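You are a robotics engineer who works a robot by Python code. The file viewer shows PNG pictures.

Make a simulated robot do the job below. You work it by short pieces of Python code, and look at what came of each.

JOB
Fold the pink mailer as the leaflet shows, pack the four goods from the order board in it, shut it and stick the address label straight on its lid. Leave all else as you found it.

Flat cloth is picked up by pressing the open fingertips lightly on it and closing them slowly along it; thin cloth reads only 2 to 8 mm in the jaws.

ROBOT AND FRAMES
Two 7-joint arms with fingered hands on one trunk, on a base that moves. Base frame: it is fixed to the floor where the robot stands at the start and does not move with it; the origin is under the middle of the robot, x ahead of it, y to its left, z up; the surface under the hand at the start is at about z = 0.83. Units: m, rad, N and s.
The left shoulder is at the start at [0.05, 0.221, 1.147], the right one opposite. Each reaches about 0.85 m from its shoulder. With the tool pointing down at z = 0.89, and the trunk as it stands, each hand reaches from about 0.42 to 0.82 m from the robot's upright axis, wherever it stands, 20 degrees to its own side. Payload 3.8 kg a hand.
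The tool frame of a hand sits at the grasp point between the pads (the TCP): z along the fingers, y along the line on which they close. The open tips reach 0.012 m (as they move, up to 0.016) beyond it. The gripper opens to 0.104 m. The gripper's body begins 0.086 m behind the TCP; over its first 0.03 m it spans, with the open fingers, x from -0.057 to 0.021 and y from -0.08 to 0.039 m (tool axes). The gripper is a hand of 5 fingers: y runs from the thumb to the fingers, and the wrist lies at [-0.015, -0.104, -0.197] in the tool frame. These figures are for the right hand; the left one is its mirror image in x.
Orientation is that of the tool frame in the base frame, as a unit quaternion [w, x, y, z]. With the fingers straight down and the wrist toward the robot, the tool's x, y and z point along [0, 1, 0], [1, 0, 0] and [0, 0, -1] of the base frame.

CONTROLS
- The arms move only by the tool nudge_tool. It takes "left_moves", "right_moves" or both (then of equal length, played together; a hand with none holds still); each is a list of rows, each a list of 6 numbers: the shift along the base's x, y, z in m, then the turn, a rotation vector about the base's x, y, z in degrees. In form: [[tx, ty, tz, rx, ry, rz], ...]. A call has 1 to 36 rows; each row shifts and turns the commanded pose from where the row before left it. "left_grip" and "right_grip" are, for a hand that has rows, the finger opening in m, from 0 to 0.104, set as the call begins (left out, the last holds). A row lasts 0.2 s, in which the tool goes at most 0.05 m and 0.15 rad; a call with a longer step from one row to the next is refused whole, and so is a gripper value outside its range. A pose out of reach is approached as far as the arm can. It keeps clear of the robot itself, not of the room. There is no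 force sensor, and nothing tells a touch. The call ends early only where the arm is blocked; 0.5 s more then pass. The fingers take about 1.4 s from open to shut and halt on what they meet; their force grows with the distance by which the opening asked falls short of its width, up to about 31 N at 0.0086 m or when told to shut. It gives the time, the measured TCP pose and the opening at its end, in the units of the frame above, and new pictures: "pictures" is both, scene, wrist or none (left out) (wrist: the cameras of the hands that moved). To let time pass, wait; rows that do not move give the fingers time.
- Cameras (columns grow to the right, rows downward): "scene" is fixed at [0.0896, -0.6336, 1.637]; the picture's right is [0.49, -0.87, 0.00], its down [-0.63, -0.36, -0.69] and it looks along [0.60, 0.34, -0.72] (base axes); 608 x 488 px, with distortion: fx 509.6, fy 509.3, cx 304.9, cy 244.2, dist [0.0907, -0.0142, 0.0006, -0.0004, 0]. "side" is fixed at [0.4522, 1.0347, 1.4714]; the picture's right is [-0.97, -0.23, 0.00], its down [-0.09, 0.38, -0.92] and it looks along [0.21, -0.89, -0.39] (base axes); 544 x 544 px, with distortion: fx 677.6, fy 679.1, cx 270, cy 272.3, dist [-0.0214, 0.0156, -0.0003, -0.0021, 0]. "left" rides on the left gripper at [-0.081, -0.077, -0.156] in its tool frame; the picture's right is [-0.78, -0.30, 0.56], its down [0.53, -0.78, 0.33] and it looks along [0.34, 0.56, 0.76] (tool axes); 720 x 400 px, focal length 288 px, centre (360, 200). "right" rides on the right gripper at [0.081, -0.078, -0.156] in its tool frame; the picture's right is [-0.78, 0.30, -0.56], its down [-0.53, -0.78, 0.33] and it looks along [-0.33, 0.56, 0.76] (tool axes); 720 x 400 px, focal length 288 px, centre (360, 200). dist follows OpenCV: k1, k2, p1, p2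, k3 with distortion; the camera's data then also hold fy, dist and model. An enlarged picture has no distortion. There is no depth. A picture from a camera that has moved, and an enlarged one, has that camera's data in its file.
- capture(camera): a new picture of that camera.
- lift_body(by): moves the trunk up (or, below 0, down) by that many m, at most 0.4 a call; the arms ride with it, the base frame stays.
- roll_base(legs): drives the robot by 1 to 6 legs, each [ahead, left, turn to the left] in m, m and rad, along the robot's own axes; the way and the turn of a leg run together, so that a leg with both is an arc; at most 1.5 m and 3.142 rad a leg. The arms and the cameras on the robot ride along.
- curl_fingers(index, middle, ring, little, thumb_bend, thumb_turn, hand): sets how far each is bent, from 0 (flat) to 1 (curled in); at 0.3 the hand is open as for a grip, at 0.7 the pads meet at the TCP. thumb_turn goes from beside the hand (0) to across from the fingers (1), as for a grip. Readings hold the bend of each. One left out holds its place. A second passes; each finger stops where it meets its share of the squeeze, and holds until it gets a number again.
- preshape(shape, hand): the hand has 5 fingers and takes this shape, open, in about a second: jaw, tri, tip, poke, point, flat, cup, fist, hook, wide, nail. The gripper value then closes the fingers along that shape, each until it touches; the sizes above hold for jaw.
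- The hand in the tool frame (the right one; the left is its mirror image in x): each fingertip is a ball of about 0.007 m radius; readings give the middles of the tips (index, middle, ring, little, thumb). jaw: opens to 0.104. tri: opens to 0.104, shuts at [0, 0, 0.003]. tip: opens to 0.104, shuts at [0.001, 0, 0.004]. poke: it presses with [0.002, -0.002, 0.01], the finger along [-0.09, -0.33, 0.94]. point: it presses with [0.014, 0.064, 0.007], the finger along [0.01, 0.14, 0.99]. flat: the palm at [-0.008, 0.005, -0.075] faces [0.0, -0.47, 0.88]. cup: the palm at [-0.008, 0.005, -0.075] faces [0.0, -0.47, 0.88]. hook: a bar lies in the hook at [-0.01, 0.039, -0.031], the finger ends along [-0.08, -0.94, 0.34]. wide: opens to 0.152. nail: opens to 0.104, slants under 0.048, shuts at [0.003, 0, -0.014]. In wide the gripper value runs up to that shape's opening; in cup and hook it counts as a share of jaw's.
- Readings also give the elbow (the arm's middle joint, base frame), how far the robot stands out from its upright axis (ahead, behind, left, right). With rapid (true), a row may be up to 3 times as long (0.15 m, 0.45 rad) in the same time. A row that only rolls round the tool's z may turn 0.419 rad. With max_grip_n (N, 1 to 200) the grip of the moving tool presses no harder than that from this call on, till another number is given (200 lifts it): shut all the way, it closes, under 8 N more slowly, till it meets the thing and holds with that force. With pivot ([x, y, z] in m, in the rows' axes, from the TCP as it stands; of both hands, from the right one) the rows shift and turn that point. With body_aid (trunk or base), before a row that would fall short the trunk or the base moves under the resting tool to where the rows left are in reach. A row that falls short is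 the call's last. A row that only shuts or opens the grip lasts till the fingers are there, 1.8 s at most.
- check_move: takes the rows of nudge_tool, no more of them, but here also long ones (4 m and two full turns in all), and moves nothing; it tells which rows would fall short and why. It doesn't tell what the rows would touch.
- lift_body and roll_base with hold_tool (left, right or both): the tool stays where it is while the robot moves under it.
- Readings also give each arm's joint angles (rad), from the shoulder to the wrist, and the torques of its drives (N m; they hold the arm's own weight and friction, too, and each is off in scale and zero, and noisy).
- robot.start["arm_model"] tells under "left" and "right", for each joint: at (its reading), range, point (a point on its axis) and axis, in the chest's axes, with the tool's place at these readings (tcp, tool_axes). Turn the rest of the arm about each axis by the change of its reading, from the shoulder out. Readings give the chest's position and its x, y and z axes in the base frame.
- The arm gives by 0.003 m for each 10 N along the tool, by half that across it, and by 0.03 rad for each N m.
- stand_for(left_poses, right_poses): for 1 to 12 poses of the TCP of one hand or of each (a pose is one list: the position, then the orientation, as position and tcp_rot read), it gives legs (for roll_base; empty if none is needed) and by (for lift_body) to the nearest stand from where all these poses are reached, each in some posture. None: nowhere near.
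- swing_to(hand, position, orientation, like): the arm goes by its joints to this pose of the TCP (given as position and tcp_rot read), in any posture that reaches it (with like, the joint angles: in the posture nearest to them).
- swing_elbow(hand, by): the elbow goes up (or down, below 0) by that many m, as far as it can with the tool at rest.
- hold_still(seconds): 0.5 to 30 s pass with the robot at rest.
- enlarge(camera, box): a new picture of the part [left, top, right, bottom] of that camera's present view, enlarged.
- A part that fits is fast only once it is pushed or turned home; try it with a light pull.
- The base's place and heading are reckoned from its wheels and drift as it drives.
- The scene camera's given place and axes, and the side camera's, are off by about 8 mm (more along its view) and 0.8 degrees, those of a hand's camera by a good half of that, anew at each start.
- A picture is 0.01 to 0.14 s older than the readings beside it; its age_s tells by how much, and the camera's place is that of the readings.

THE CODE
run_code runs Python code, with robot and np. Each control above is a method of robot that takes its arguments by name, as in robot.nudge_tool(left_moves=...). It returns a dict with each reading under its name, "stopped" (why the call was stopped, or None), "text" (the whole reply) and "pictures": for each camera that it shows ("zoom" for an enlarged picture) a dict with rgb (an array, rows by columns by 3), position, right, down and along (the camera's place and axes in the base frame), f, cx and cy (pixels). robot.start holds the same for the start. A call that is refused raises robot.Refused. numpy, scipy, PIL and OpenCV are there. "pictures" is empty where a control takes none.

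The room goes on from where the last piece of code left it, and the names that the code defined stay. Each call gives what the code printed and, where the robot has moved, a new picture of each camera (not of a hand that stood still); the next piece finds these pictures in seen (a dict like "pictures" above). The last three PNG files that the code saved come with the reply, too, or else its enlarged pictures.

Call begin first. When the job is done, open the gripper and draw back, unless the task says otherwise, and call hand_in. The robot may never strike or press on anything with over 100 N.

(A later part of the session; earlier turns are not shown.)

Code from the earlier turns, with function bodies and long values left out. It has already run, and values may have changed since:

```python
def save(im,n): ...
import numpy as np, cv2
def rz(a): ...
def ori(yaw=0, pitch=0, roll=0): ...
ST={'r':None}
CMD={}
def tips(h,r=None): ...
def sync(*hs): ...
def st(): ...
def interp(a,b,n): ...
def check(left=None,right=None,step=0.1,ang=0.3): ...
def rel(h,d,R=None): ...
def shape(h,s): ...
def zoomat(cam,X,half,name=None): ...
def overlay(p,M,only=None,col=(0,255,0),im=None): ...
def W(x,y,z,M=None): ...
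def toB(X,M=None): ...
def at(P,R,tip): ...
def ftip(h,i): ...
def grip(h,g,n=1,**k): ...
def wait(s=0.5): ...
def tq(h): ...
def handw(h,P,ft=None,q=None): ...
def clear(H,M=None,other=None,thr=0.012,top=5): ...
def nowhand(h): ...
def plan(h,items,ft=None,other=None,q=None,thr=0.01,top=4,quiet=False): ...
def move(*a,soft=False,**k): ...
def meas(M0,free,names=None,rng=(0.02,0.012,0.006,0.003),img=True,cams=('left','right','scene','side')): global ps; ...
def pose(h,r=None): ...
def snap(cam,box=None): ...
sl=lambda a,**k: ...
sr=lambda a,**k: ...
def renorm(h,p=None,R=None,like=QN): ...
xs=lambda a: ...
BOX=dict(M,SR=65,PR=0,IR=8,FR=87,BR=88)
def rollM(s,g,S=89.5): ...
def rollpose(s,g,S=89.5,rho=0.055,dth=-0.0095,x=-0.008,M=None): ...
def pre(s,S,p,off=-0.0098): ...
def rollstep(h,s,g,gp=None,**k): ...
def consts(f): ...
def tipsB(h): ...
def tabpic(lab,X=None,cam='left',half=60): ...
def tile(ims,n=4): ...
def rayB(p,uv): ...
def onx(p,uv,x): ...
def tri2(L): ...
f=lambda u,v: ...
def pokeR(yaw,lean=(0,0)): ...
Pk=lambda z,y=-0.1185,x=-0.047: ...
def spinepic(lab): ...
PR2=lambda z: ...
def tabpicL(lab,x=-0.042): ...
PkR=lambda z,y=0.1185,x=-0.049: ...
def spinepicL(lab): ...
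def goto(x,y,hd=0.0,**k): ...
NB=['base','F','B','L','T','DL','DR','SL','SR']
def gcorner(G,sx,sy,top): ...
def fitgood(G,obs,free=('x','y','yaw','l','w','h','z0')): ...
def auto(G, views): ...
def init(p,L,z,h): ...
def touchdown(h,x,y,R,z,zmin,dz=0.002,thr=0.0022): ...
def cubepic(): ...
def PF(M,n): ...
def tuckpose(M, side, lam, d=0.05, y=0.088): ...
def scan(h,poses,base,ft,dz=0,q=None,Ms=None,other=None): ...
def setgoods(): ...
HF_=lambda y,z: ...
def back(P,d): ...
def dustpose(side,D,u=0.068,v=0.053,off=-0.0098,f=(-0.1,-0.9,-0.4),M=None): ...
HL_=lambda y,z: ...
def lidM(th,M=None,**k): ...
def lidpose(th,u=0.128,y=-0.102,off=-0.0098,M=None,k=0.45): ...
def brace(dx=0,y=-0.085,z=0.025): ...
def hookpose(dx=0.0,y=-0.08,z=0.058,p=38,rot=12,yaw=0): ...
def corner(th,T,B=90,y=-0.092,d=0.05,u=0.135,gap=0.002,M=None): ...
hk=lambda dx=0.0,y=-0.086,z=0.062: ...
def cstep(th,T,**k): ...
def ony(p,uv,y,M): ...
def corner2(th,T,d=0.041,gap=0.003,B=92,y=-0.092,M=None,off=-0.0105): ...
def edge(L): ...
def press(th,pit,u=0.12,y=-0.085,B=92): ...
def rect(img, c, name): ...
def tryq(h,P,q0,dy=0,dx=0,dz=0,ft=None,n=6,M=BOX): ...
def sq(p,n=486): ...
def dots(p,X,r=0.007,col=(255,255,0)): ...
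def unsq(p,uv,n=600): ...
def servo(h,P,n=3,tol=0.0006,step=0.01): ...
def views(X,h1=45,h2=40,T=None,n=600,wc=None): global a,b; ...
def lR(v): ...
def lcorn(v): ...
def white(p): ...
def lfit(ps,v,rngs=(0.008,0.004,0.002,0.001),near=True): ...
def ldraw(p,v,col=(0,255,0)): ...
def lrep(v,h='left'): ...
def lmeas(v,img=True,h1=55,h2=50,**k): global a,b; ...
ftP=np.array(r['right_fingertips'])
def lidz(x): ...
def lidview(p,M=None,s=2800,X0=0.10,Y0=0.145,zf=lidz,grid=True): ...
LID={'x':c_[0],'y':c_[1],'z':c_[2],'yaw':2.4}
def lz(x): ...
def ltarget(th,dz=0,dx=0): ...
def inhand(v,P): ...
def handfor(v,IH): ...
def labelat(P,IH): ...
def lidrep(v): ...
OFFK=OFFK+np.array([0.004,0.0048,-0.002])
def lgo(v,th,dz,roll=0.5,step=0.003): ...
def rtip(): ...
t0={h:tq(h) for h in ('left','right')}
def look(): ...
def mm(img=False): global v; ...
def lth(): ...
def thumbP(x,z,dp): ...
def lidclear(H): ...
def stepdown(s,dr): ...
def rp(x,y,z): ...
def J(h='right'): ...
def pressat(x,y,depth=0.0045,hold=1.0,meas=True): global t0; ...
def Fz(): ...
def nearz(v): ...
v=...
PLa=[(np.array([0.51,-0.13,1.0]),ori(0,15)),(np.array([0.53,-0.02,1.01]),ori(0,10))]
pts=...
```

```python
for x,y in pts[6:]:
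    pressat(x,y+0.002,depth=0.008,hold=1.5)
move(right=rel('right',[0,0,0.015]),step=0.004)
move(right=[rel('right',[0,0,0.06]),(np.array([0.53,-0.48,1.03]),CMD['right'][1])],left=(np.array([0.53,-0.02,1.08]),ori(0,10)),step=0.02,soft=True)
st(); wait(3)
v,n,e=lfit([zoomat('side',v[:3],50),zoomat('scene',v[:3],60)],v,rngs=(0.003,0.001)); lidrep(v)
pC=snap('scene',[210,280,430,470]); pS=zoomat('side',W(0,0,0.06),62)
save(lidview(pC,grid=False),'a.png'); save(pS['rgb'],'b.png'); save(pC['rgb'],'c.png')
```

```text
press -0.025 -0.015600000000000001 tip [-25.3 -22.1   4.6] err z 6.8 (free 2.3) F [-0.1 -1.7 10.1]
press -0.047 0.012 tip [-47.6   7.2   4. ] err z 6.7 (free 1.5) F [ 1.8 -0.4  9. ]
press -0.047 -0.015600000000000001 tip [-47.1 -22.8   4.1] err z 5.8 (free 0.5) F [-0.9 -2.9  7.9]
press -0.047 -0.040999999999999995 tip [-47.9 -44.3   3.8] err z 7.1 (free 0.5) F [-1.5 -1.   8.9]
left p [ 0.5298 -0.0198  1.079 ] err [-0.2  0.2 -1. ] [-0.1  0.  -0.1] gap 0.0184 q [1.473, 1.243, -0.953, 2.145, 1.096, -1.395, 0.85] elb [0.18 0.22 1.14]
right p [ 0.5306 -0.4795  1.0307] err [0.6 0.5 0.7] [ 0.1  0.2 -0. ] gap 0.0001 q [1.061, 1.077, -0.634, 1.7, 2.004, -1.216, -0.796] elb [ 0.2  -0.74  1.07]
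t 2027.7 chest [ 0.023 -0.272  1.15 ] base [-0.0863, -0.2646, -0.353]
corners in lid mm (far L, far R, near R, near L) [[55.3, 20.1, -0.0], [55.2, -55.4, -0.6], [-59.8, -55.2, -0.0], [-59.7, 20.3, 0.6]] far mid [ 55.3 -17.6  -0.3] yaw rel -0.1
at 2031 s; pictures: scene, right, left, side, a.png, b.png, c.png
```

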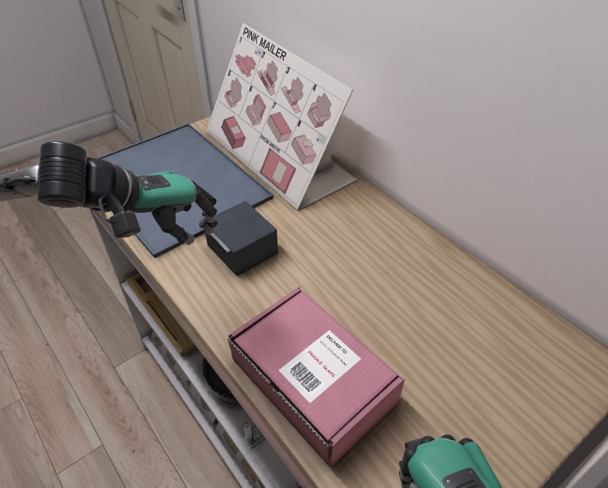

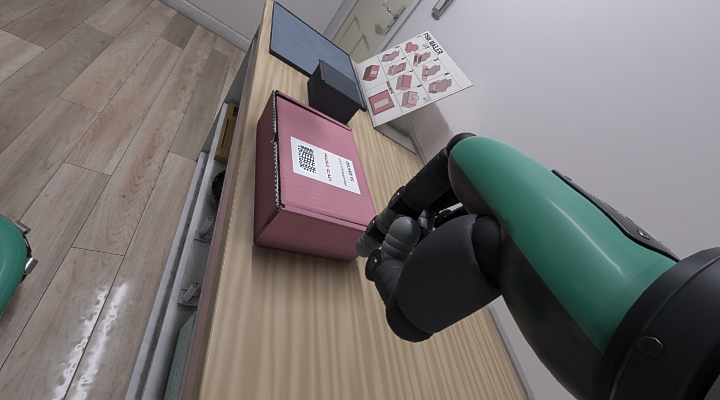

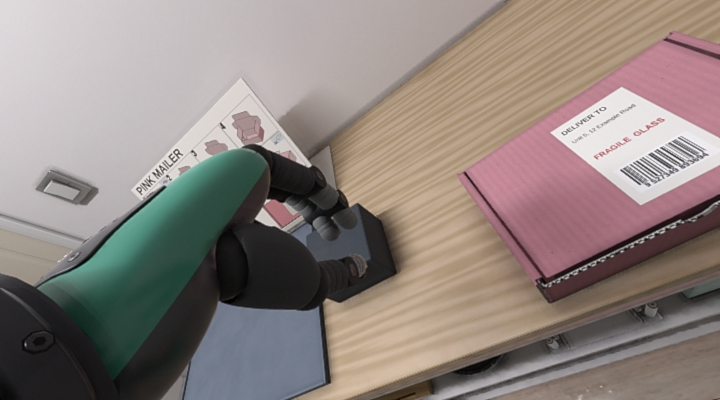

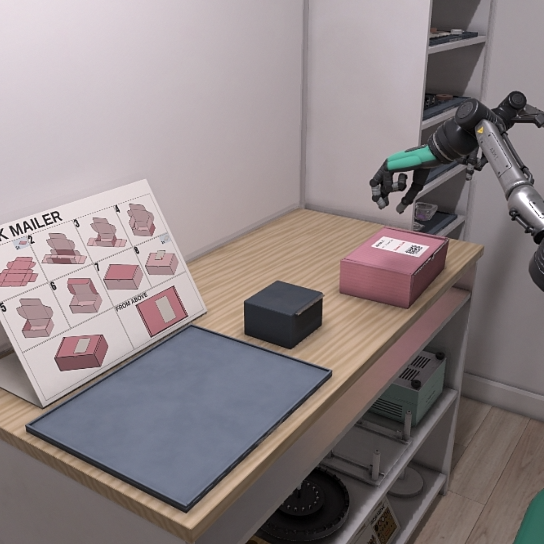

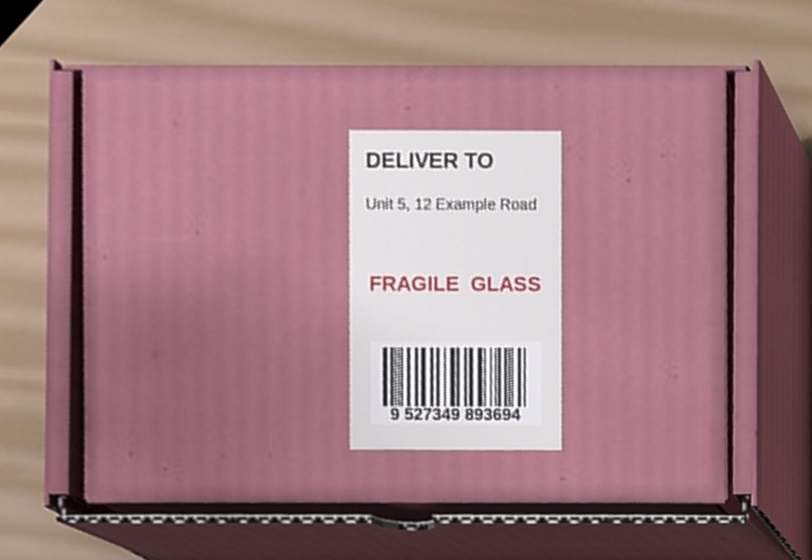

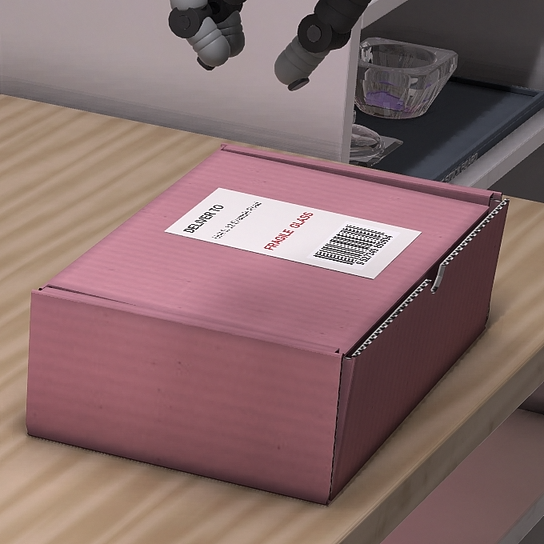

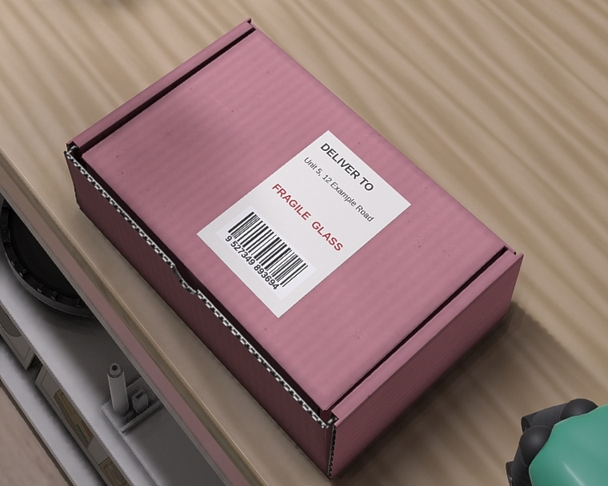

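```python
print(NB)
pR=snap('right',[220,70,400,280])
pF=snap('scene',[300,420,360,480]); pF2=zoomat('side',W(-0.08,0.125,0.04),28)
save(np.hstack([sq(pF,600),sq(pF2,600)]),'b.png')
save(np.hstack([sq({'rgb':overlay(pF,BOX,['F','SL','SR','L'])},600),sq({'rgb':overlay(pF2,BOX,['F','SL','SR','L'])},600)]),'c.png')
M2=meas(BOX,['x','y','yaw','F','B','SL','SR','L'],names=['F','B','SL','SR','L','PL','PR'],cams=('scene','side','right'))
print(M2)
```

```text
['base', 'F', 'B', 'L', 'T', 'DL', 'DR', 'SL', 'SR']
{'x': 0.6062, 'y': -0.2255, 'yaw': 2.4, 'F': 87.5, 'B': 92.0, 'SL': 86.7, 'SR': 90.0, 'L': 91.4} n 197 med 0.65
Traceback (most recent call last):
  File "code226", line 6, in <module>
    M2=meas(BOX,['x','y','yaw','F','B','SL','SR','L'],names=['F','B','SL','SR','L','PL','PR'],cams=('scene','side','right'))
  File "code52", line 6, in meas
    if img: panel(M)
            ~~~~~^^^
  File "code52", line 19, in panel
    save(np.vstack(rows),name)
         ~~~~~~~~~^^^^^^
ValueError: all the input array dimensions except for the concatenation axis must match exactly, but along dimension 1, the array at index 0 has size 1440 and the array at index 1 has size 720
at 2031 s; pictures: b.png, c.png
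```

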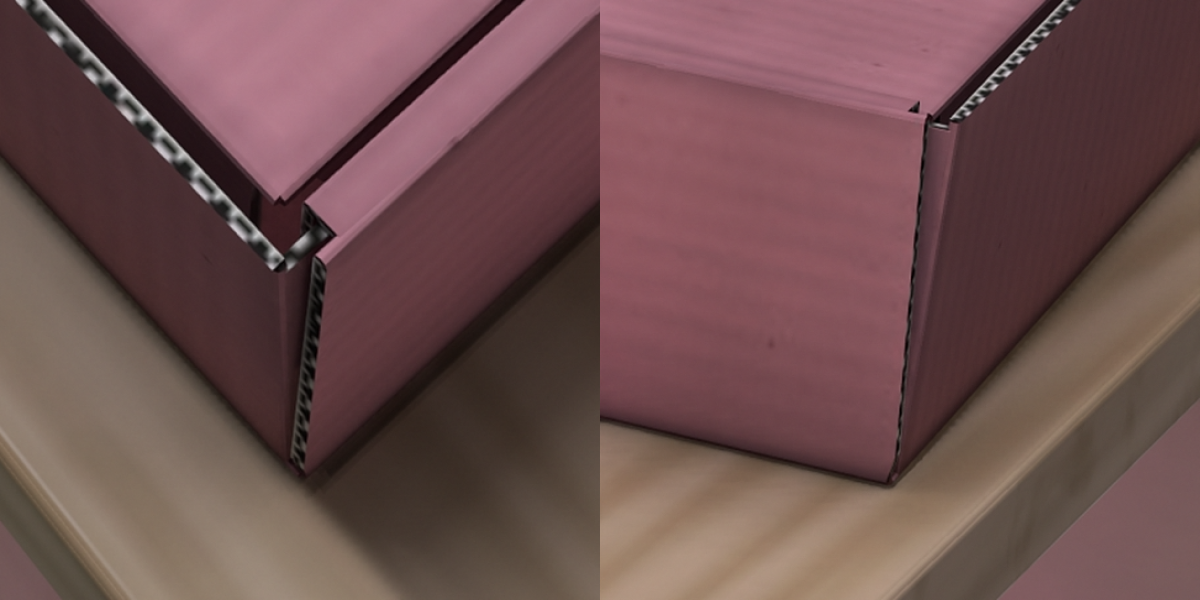

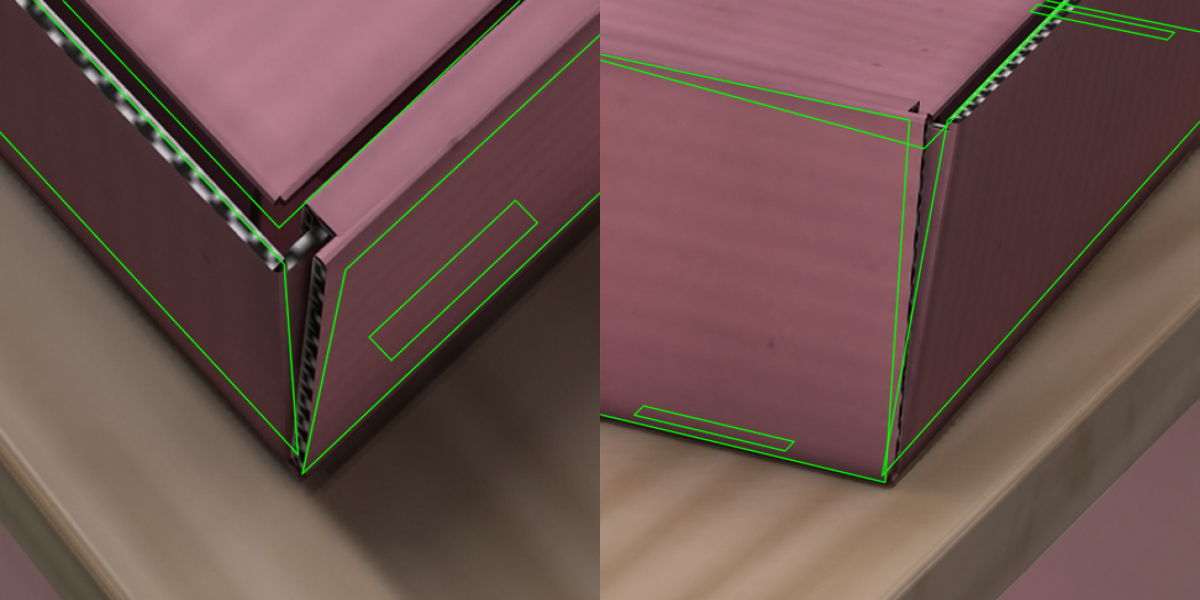

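```python
BOX.update({'x':0.6062,'y':-0.2255,'yaw':2.4,'F':87,'B':92,'SL':87,'SR':89,'L':89.4})
r=shape('left','poke'); ftPL=np.array(r['left_fingertips']); print(ftPL)
RL=ori(-20,55); RRp=ori(20,55)
def pushP(M,gap=0.0,z=0.048):
    x=-(0.0785+0.0013+z*np.tan(np.radians(3))+0.007+gap)
    return at(W(x,0.08,z,M)-OFFK,RL,ftPL[0]),at(W(x,-0.08,z,M)-OFFK,RRp,ftP[0])
MT=dict(BOX); MT.update({'x':0.688,'y':-0.243,'yaw':0.0})
def up(P,dz,dx=0): return (P[0]+np.array([dx,0,dz]),P[1])
A0=pushP(BOX,0.02); A1=pushP(BOX,0.0); A2=pushP(MT)
for h,i,ft,fo in (('left',0,ftPL,ftP),('right',1,ftP,ftPL)):
    o='right' if i==0 else 'left'; print(h)
    q=None
    L=[('via%d'%k,P,BOX) for k,P in enumerate(interp(CMD[h],up(A0[i],0.08),4))]+[('pre',A0[i],BOX),('touch',A1[i],BOX),('end',A2[i],MT)]
    out=plan(h,L,ft,None,thr=0.03)
print(clear(handw('left',A0[0],ftPL),None,handw('right',A0[1],ftP),0.15,3))
for Pl,Pr in zip(interp(CMD['left'],up(A0[0],0.08),4),interp(CMD['right'],up(A0[1],0.08),4)): print(clear(handw('left',Pl,ftPL),None,handw('right',Pr,ftP),0.1,2))
check(left=[up(A0[0],0.08),A0[0],A2[0]],right=[up(A0[1],0.08),A0[1],A2[1]])
```

```text
[[-0.0006  0.0058  0.0048]
 [ 0.0092 -0.0037 -0.0414]
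 [ 0.0251 -0.0063 -0.0528]
 [ 0.0378 -0.0078 -0.0567]
 [-0.0103  0.0014 -0.0383]]
left
via0 e0 j4:0.16 elb [0.15 0.23 1.13] 
via1 e1 j4:0.03 elb [0.13 0.24 1.12] 
via2 e10 j4:0.03 elb [0.13 0.23 1.1 ] 
via3 e0 j4:0.07 elb [0.14 0.22 1.07] 
pre e0 j4:0.27 elb [0.15 0.21 1.04] F/index2:21 T/index2:25
touch e0 j4:0.32 elb [0.16 0.21 1.03] F/index2:1 T/index2:5 F/middle1:14 F/ring1:15
end e0 j4:0.59 elb [0.2  0.17 1.01] F/index2:1 T/index2:4 F/middle1:15 F/ring1:16
right
via0 e0 j4:0.51 elb [ 0.15 -0.76  1.08] 
via1 e0 j4:0.27 elb [ 0.12 -0.76  1.04] 
via2 e0 j4:0.14 elb [ 0.08 -0.66  0.91] 
via3 e0 j4:0.15 elb [ 0.01 -0.52  0.86] 
pre e0 j4:0.34 elb [-0.02 -0.52  0.86] F/index2:21 T/index2:25
touch e0 j4:0.39 elb [ 0.01 -0.52  0.86] F/index2:1 T/index2:5 F/middle1:15 F/ring1:16
end e0 j2:0.58 elb [ 0.08 -0.54  0.86] F/index2:1 T/index2:4 F/middle1:14 F/ring1:14
table/index2:43 table/thumb2:60 table/middle1:71



other/camera:96
every row is in reach
left fingertips at the last pose, as now bent (base frame): [[0.505, -0.363, 0.879], [0.478, -0.327, 0.897], [0.48, -0.308, 0.901], [0.485, -0.295, 0.902], [0.47, -0.345, 0.899]]
right fingertips at the last pose, as now bent (base frame): [[0.447, -0.513, 0.877], [0.403, -0.524, 0.902], [0.395, -0.54, 0.904], [0.388, -0.552, 0.906], [0.409, -0.509, 0.899]]
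at 2032 s; pictures: scene, left, side
```

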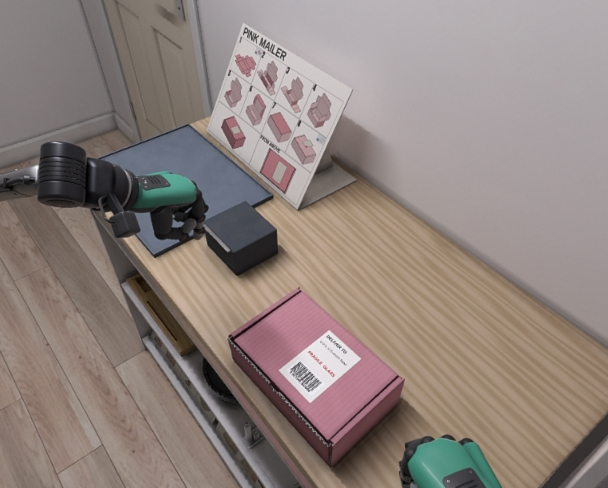

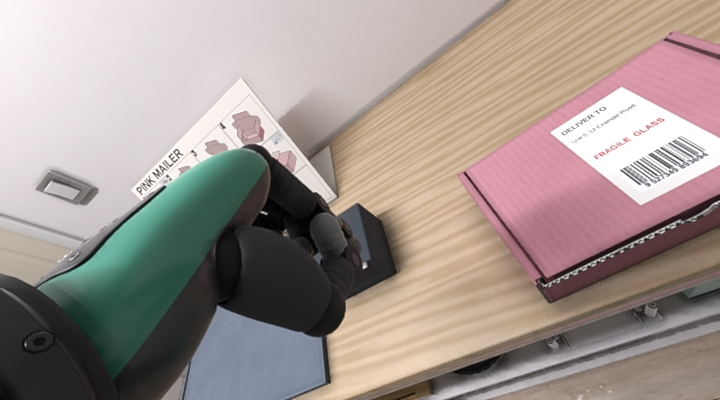

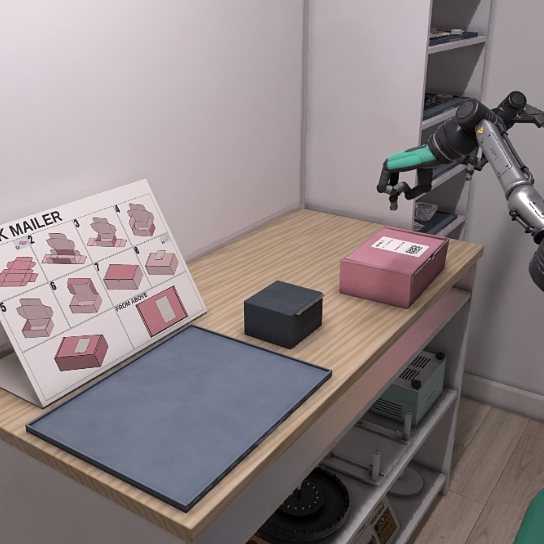

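```python
def viaP(h,sg,ft):
    o=[]
    for x,z,yw,pt in [(-0.095,0.15,20,18),(-0.112,0.10,20,35),(-0.112,0.07,20,48)]:
        o.append(at(W(x,0.085*sg,z)-OFFK,ori(-yw*sg,pt),ft[0]))
    return o
VL=viaP('left',1,ftPL)+[A0[0]]; VR=viaP('right',-1,ftP)+[A0[1]]
for h,V,ft in (('left',VL,ftPL),('right',VR,ftP)):
    print(h); L=[]; cur=CMD[h]
    for i,w in enumerate(V):
        L+=[('%d.%d'%(i,k),P,BOX) for k,P in enumerate(interp(cur,w,2))]; cur=w
    plan(h,L,ft,None,thr=0.025)
for Pl,Pr in zip(VL,VR): print(clear(handw('left',Pl,ftPL),None,handw('right',Pr,ftP),0.1,2))
_=check(left=VL,right=VR)
```

```text
left
0.0 e0 j4:0.22 elb [0.18 0.22 1.12] 
0.1 e0 j4:0.15 elb [0.19 0.21 1.09] 
1.0 e0 j4:0.07 elb [0.17 0.22 1.09] 
1.1 e0 j4:0.04 elb [0.15 0.22 1.08] 
2.0 e0 j4:0.08 elb [0.14 0.22 1.06] F/index2:23
2.1 e0 j4:0.15 elb [0.13 0.22 1.05] F/index2:23
3.0 e0 j4:0.20 elb [0.13 0.21 1.04] F/index2:22
3.1 e0 j4:0.27 elb [0.13 0.21 1.02] F/index2:21 T/index2:25
right
0.0 e0 j4:0.40 elb [ 0.19 -0.74  1.05] 
0.1 e0 j4:0.25 elb [ 0.24 -0.66  0.99] 
1.0 e0 j4:0.16 elb [ 0.21 -0.68  0.98] 
1.1 e0 j4:0.13 elb [ 0.17 -0.69  0.96] 
2.0 e0 j4:0.16 elb [ 0.14 -0.7   0.95] F/index2:23
2.1 e0 j4:0.22 elb [ 0.12 -0.69  0.94] F/index2:23
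3.0 e0 j4:0.27 elb [ 0.11 -0.68  0.93] F/index2:22
3.1 e0 j4:0.34 elb [ 0.1  -0.67  0.92] F/index2:21 T/index2:25
other/camera:70 other/bracket:87
other/camera:93 table/index2:95
table/index2:65 table/thumb2:82
table/index2:43 table/thumb2:60
every row is in reach
left fingertips at the last pose, as now bent (base frame): [[0.411, -0.315, 0.879], [0.383, -0.279, 0.897], [0.385, -0.26, 0.901], [0.39, -0.247, 0.902], [0.376, -0.297, 0.899]]
right fingertips at the last pose, as now bent (base frame): [[0.359, -0.467, 0.877], [0.315, -0.478, 0.902], [0.307, -0.494, 0.904], [0.3, -0.506, 0.907], [0.32, -0.463, 0.899]]
at 2032 s; pictures: scene, side
```

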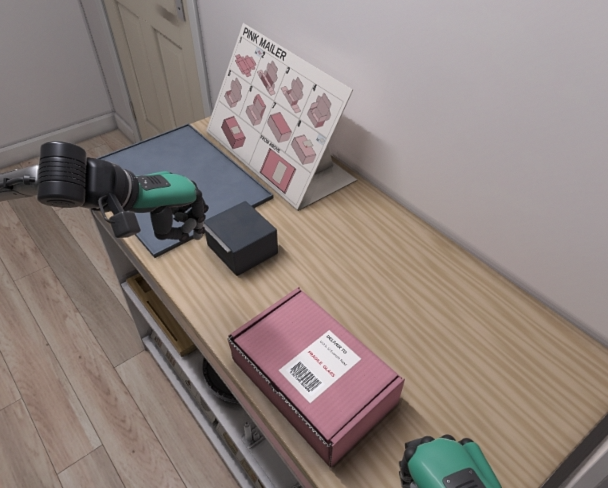

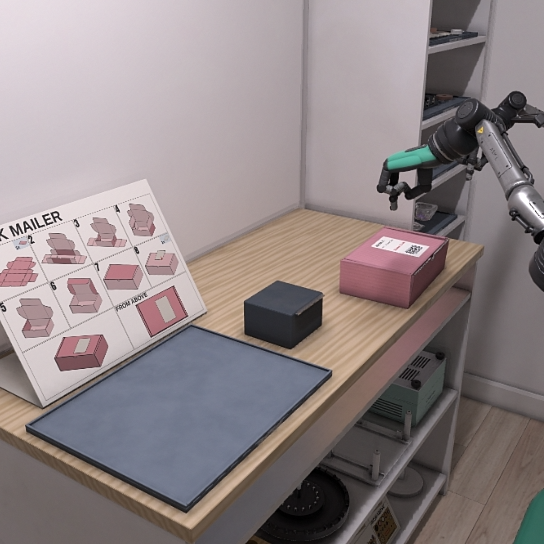

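```python
goto(-0.035,-0.255)
sync()
_=check(left=VL,right=VR)
move(left=VL[:1],right=VR[:1],step=0.02,ang=0.1)
move(left=VL[1:],right=VR[1:],step=0.012,ang=0.08)
st()
print([toB(tips(h)[0]+OFFK)*1000 for h in ('left','right')])
pC=snap('scene',[170,270,430,480]); save(dots(pC,[tips(h)[0]+OFFK for h in ('left','right')])['rgb'],'a.png')
```

```text
(array([-0.0312, -0.2489]), np.float64(-0.12070856480413701))
every row is in reach
left fingertips at the last pose, as now bent (base frame): [[0.405, -0.312, 0.876], [0.379, -0.275, 0.9], [0.383, -0.257, 0.902], [0.385, -0.244, 0.905], [0.373, -0.29, 0.898]]
right fingertips at the last pose, as now bent (base frame): [[0.356, -0.466, 0.877], [0.313, -0.477, 0.902], [0.304, -0.493, 0.904], [0.297, -0.505, 0.906], [0.318, -0.462, 0.899]]
left p [ 0.4848 -0.1485  0.8765] err [ 0.1  2.7 -1. ] [-0.2 -0.   0.4] gap 0.0 q [0.559, 1.005, -1.117, 2.112, -1.047, -0.733, 1.904] elb [0.1  0.2  0.99]
right p [ 0.4918 -0.3187  0.8771] err [-1.3 -0.4 -0.5] [-0.   0.1  0.2] gap 0.0001 q [0.34, 0.794, -0.852, 2.079, -0.993, -0.588, 1.641] elb [ 0.08 -0.67  0.93]
t 2040.2 chest [-0.021 -0.251  1.152] base [-0.1145, -0.2253, -0.349]
[array([-113.8498,   81.4005,   43.4429]), array([-112.6571,  -81.5651,   43.8165])]
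at 2040 s; pictures: scene, right, left, side, a.png
```

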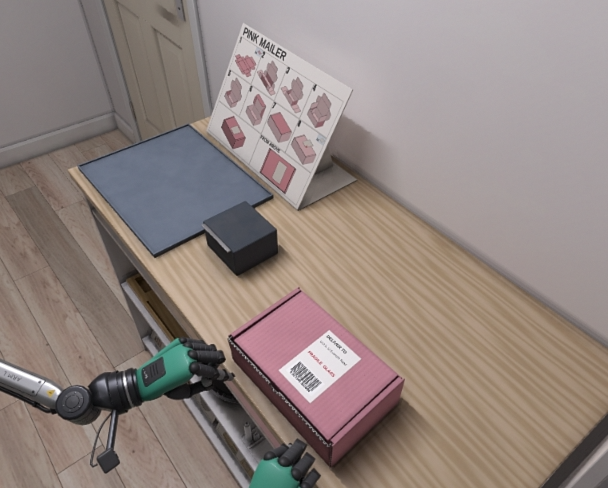

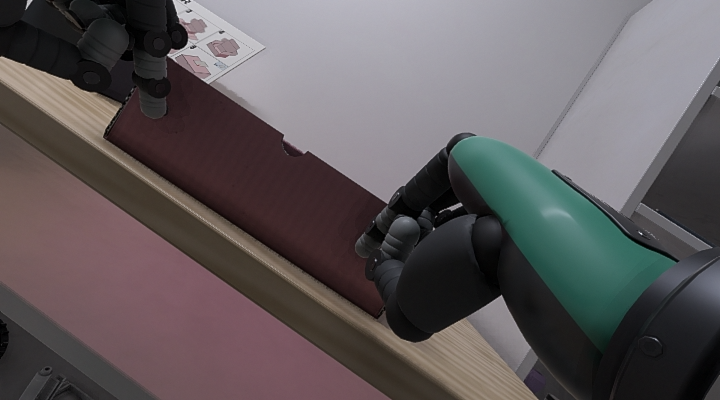

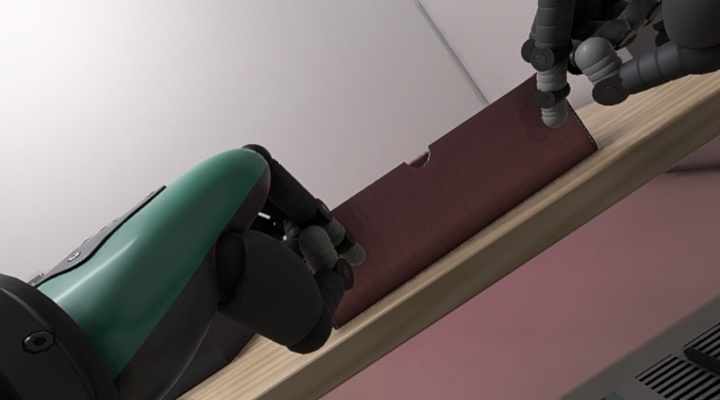

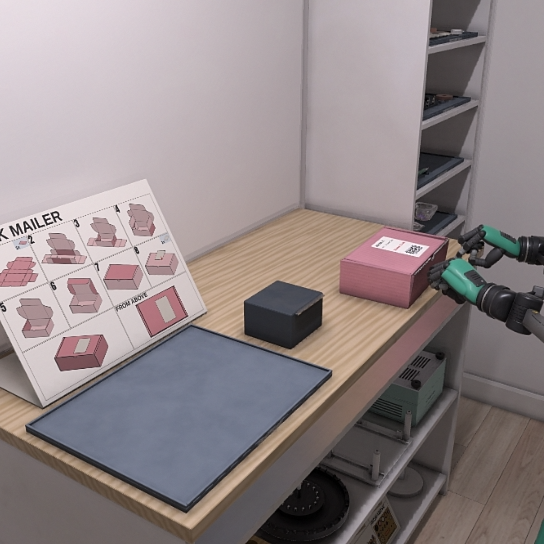

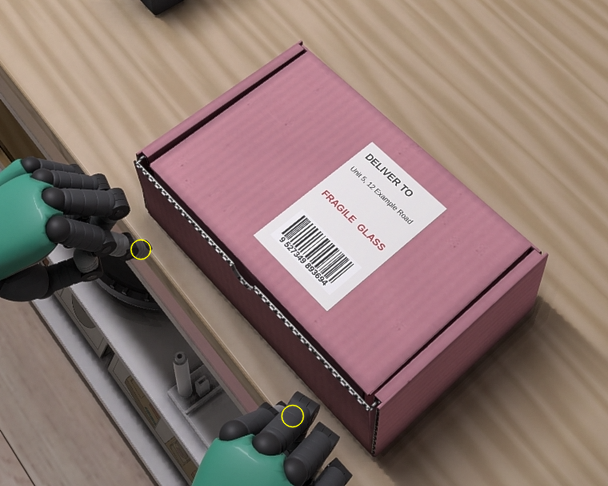

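```python
ftPL=np.array(ST['r']['left_fingertips']); ftP=np.array(ST['r']['right_fingertips'])
def Mat(s):
    M=dict(BOX)
    for k in ('x','y','yaw'): M[k]=BOX[k]+(MT[k]-BOX[k])*s
    return M
A=pushP(BOX,0.003); move(left=A[0],right=A[1],step=0.005)
t0={h:tq(h) for h in ('left','right')}
A=pushP(Mat(0.35)); move(left=A[0],right=A[1],step=0.0025)
for h in ('left','right'): print(h,((pose(h)[0]-CMD[h][0])*1000).round(1),(tq(h)-t0[h]).round(2))
vg=v.copy(); vg[:3]=W(*toB(v[:3]),Mat(0.35)); vg[3]=Mat(0.35)['yaw']
vg,n,e=lfit([zoomat('side',vg[:3],50),zoomat('scene',vg[:3],60)],vg); print(vg.round(4),n,e,'moved',(vg-v).round(4))
pC=snap('scene',[190,260,450,470]); save(pC['rgb'],'a.png')
```

```text
left [ 0.1  0.4 -2.1] [ 1.68  0.32 -0.42  0.27  0.07 -0.02 -0.04]
right [-0.6 -0.1 -0.9] [ 1.94  0.43  0.86 -0.68  0.06  0.09  0.06]
[ 0.6325 -0.2437  0.9104  0.7719 -1.0476  0.4378] 112 0.04856315808956914 moved [ 0.0277 -0.0007  0.     -1.5439  0.011  -0.0341]
at 2046 s; pictures: scene, right, left, side, a.png
```

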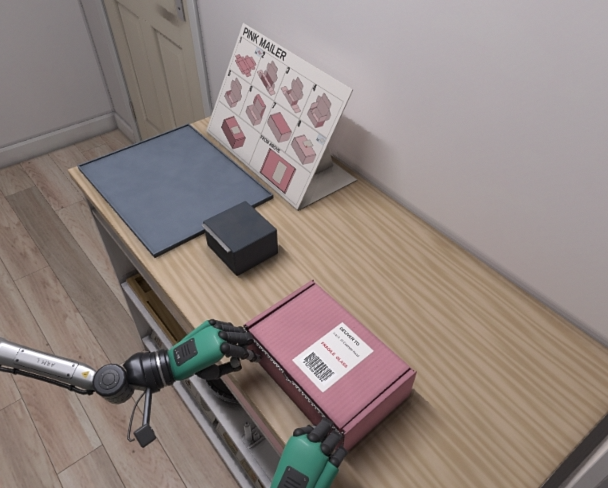

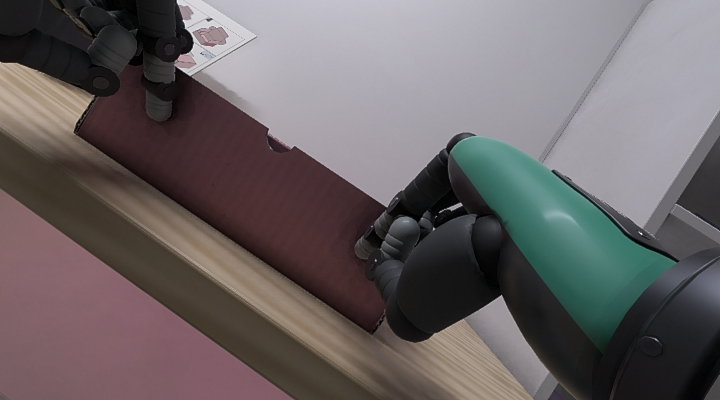

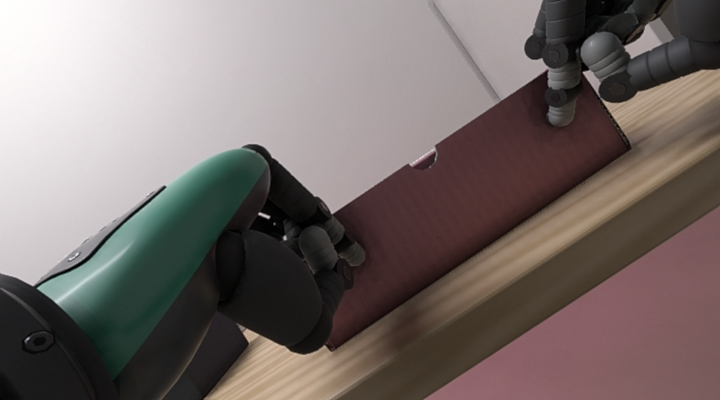

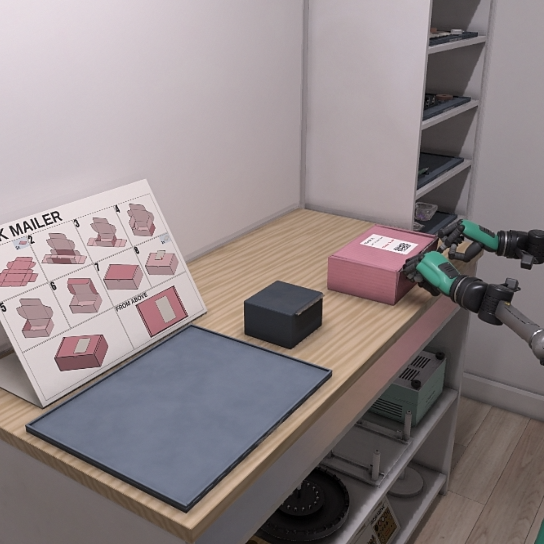

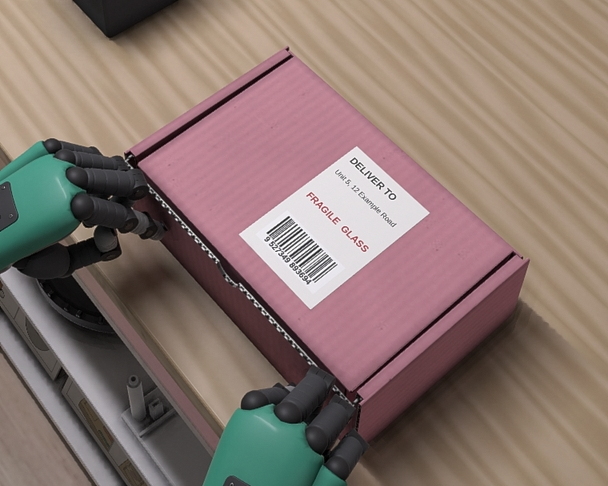

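```python
MT.update({'x':0.690,'y':-0.234,'yaw':-0.3})
A=pushP(MT); move(left=A[0],right=A[1],step=0.003)
for h in ('left','right'): print(h,((pose(h)[0]-CMD[h][0])*1000).round(1),(tq(h)-t0[h]).round(2))
move(left=up(A[0],0,-0.03),right=up(A[1],0,-0.03),step=0.006)
EL=(np.array([0.52,-0.02,1.05]),ori(0,15)); ER=(np.array([0.52,-0.47,1.05]),ori(30,15))
_=check(left=[up(A[0],0.06,-0.04),EL],right=[up(A[1],0.06,-0.04),ER])
move(left=[up(A[0],0.06,-0.04),EL],right=[up(A[1],0.06,-0.04),ER],step=0.02,ang=0.1)
st()
vg[:3]+=np.array([0.055,-0.001,0]); vg[3]=-0.7
vg,n,e=lfit([zoomat('side',vg[:3],50),zoomat('scene',vg[:3],60)],vg); print(vg.round(4),n,e,'moved',(vg-v).round(4))
v_old=v.copy(); BOX0=dict(BOX)
dy_=vg[3]-v[3]; c_=vg[:3]+rz(dy_)@(np.array([BOX['x'],BOX['y'],BOX['z']])-v[:3]); BOX.update({'x':c_[0],'y':c_[1],'yaw':BOX['yaw']+dy_}); print(BOX)
pC=snap('scene',[240,240,470,440]); pS=zoomat('side',W(0,0,0.05),62)
save(lidview(pC,grid=False),'a.png'); save(pS['rgb'],'b.png'); save(pC['rgb'],'c.png')
```

```text
left [-0.2  0.6  0.8] [ 4.01 -1.64  0.97 -0.66  0.27 -0.18  0.  ]
right [-1.5  1.3  0.3] [ 3.52 -0.56  1.19 -0.68  0.1   0.06  0.06]
every row is in reach
left fingertips at the last pose, as now bent (base frame): [[0.482, -0.2, 1.047], [0.47, -0.184, 1.094], [0.471, -0.167, 1.101], [0.471, -0.155, 1.107], [0.467, -0.199, 1.088]]
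right fingertips at the last pose, as now bent (base frame): [[0.328, -0.618, 1.047], [0.313, -0.633, 1.094], [0.311, -0.649, 1.101], [0.31, -0.662, 1.107], [0.313, -0.618, 1.089]]
left p [ 0.5191 -0.0195  1.0499] err [-0.9  0.5 -0.1] [0.1 0.2 0.3] gap 0.0 q [1.41, 1.159, -1.019, 2.121, 0.89, -1.306, 0.93] elb [0.16 0.23 1.12]
right p [ 0.5206 -0.4708  1.0509] err [ 0.6 -0.8  0.9] [0.  0.2 0.1] gap 0.0001 q [1.471, 1.258, -1.091, 1.967, 1.436, -0.934, 0.202] elb [ 0.14 -0.74  1.13]
t 2054.6 chest [-0.021 -0.251  1.152] base [-0.1145, -0.2253, -0.349]
[ 0.6876 -0.2434  0.9103  0.1555 -1.0981  0.4493] 112 0.1464990053329021 moved [ 0.0829 -0.0004 -0.0002 -2.1604 -0.0394 -0.0225]
{'F': 87, 'B': 92, 'FL': 90, 'FR': 90, 'BL': 90, 'BR': 90, 'SL': 87, 'SR': 89, 'PL': 92, 'PR': 92, 'IL': 94, 'IR': 94, 'L': 89.4, 'T': 92, 'DL': 95, 'DR': 100, 'x': np.float64(0.6897107283827915), 'y': np.float64(-0.22594802562357538), 'z': 0.833, 'yaw': np.float64(0.23961583909061046)}
at 2055 s; pictures: scene, right, left, side, a.png, b.png, c.png
```

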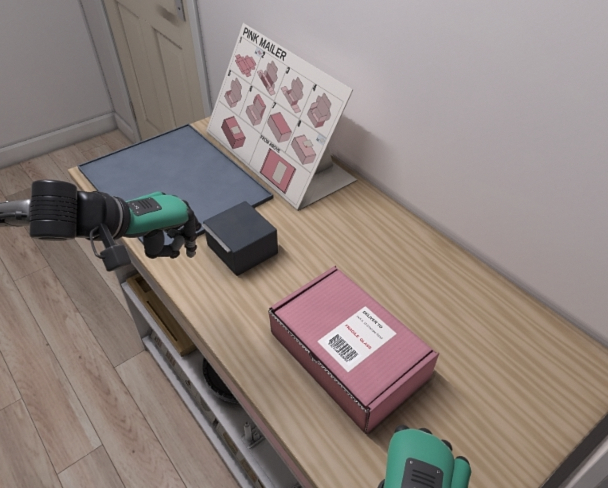

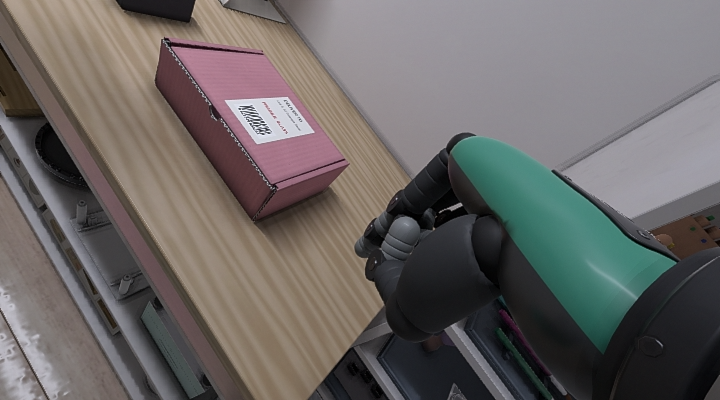

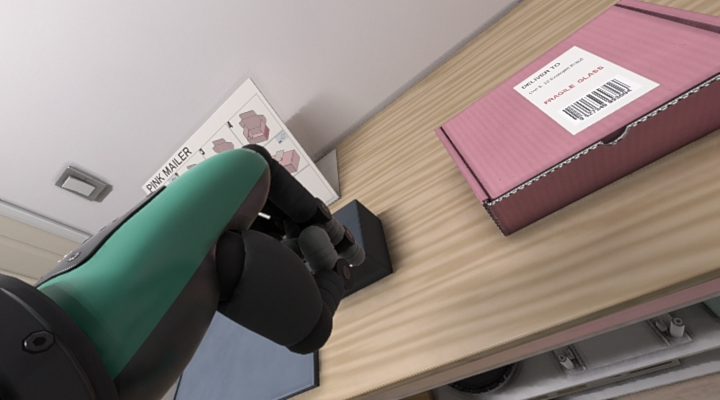

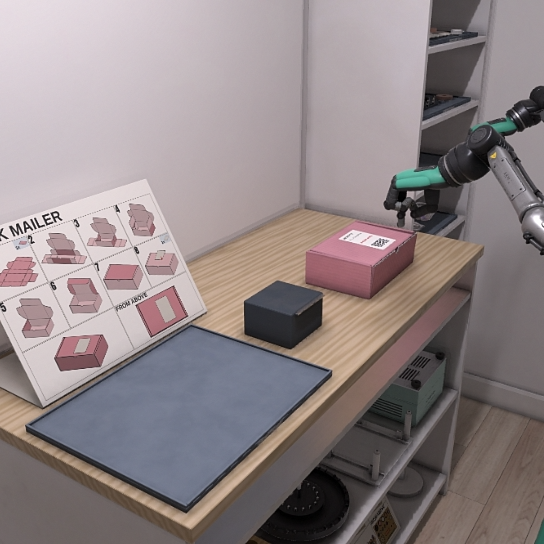

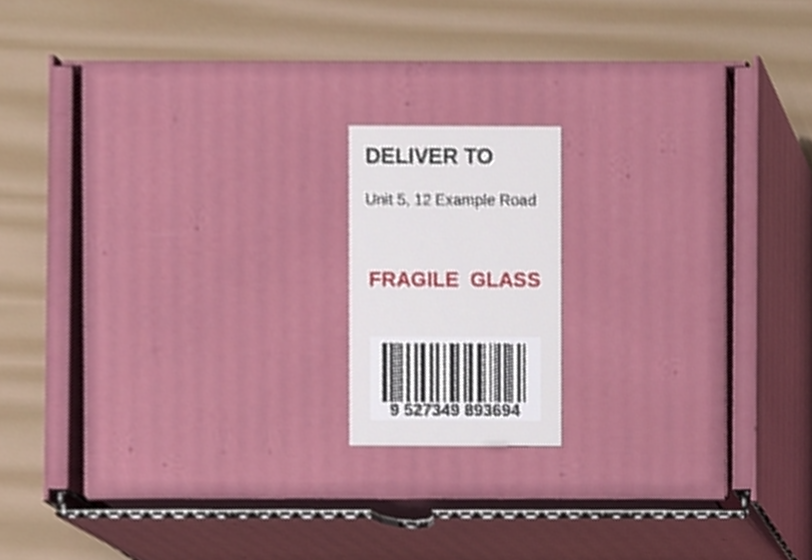

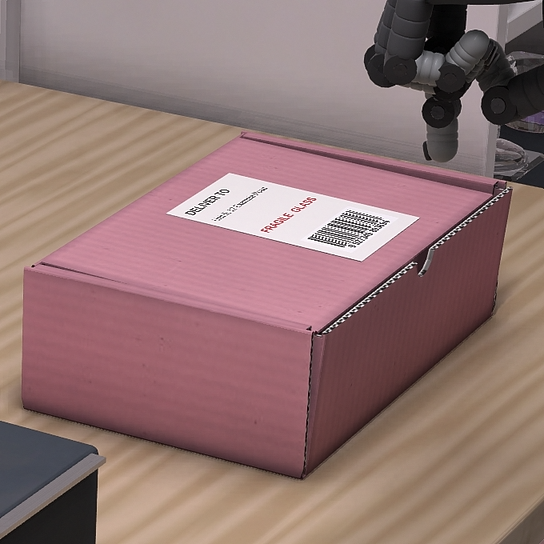

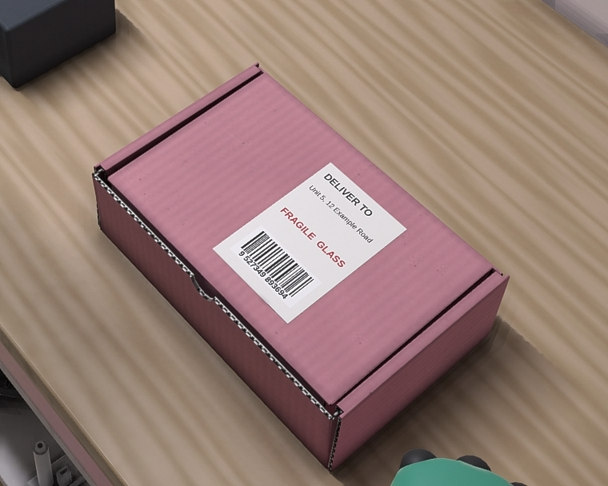

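```python
move(left=(np.array([0.47,0.06,1.05]),ori(0,5)),right=(np.array([0.47,-0.50,1.05]),ori(10,5)),step=0.02,soft=True)
shape('left','jaw'); shape('right','jaw')
grip('left',0.104,2,max_grip_n=200); grip('right',0.104,2)
wait(30); wait(30); st()
v2,n,e=lfit([zoomat('side',vg[:3],50),zoomat('scene',vg[:3],60)],vg); print('label change after 60 s',(v2-vg).round(4),n,e)
S0=robot.start['pictures']
s1=robot.capture(camera='scene')['pictures']['scene']['rgb']; s2=robot.capture(camera='side')['pictures']['side']['rgb']
save(np.hstack([S0['scene']['rgb'],s1]),'a.png'); save(np.hstack([S0['side']['rgb'],s2]),'b.png')
save(zoomat('side',W(0,0,0.05),62)['rgb'],'c.png')
```

```text
left p [0.4712 0.0603 1.0504] err [1.2 0.3 0.4] [ 0.2 -0.1  0.3] gap 0.0985 q [1.391, 1.407, -0.939, 2.114, 1.215, -1.3, 0.709] elb [0.09 0.25 1.14]
right p [ 0.4672 -0.5008  1.0499] err [-2.8 -0.8 -0.1] [-0.3 -0.   0.2] gap 0.097 q [1.532, 1.319, -1.079, 2.135, 1.267, -1.269, 0.648] elb [ 0.12 -0.75  1.14]
t 2120.3 chest [-0.021 -0.251  1.152] base [-0.1145, -0.2253, -0.349]
label change after 60 s [-0.0001  0.      0.0001 -0.0168  0.0029 -0.0028] 108 0.16580462894531567
at 2128 s; pictures: scene, right, left, side, a.png, b.png, c.png
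```

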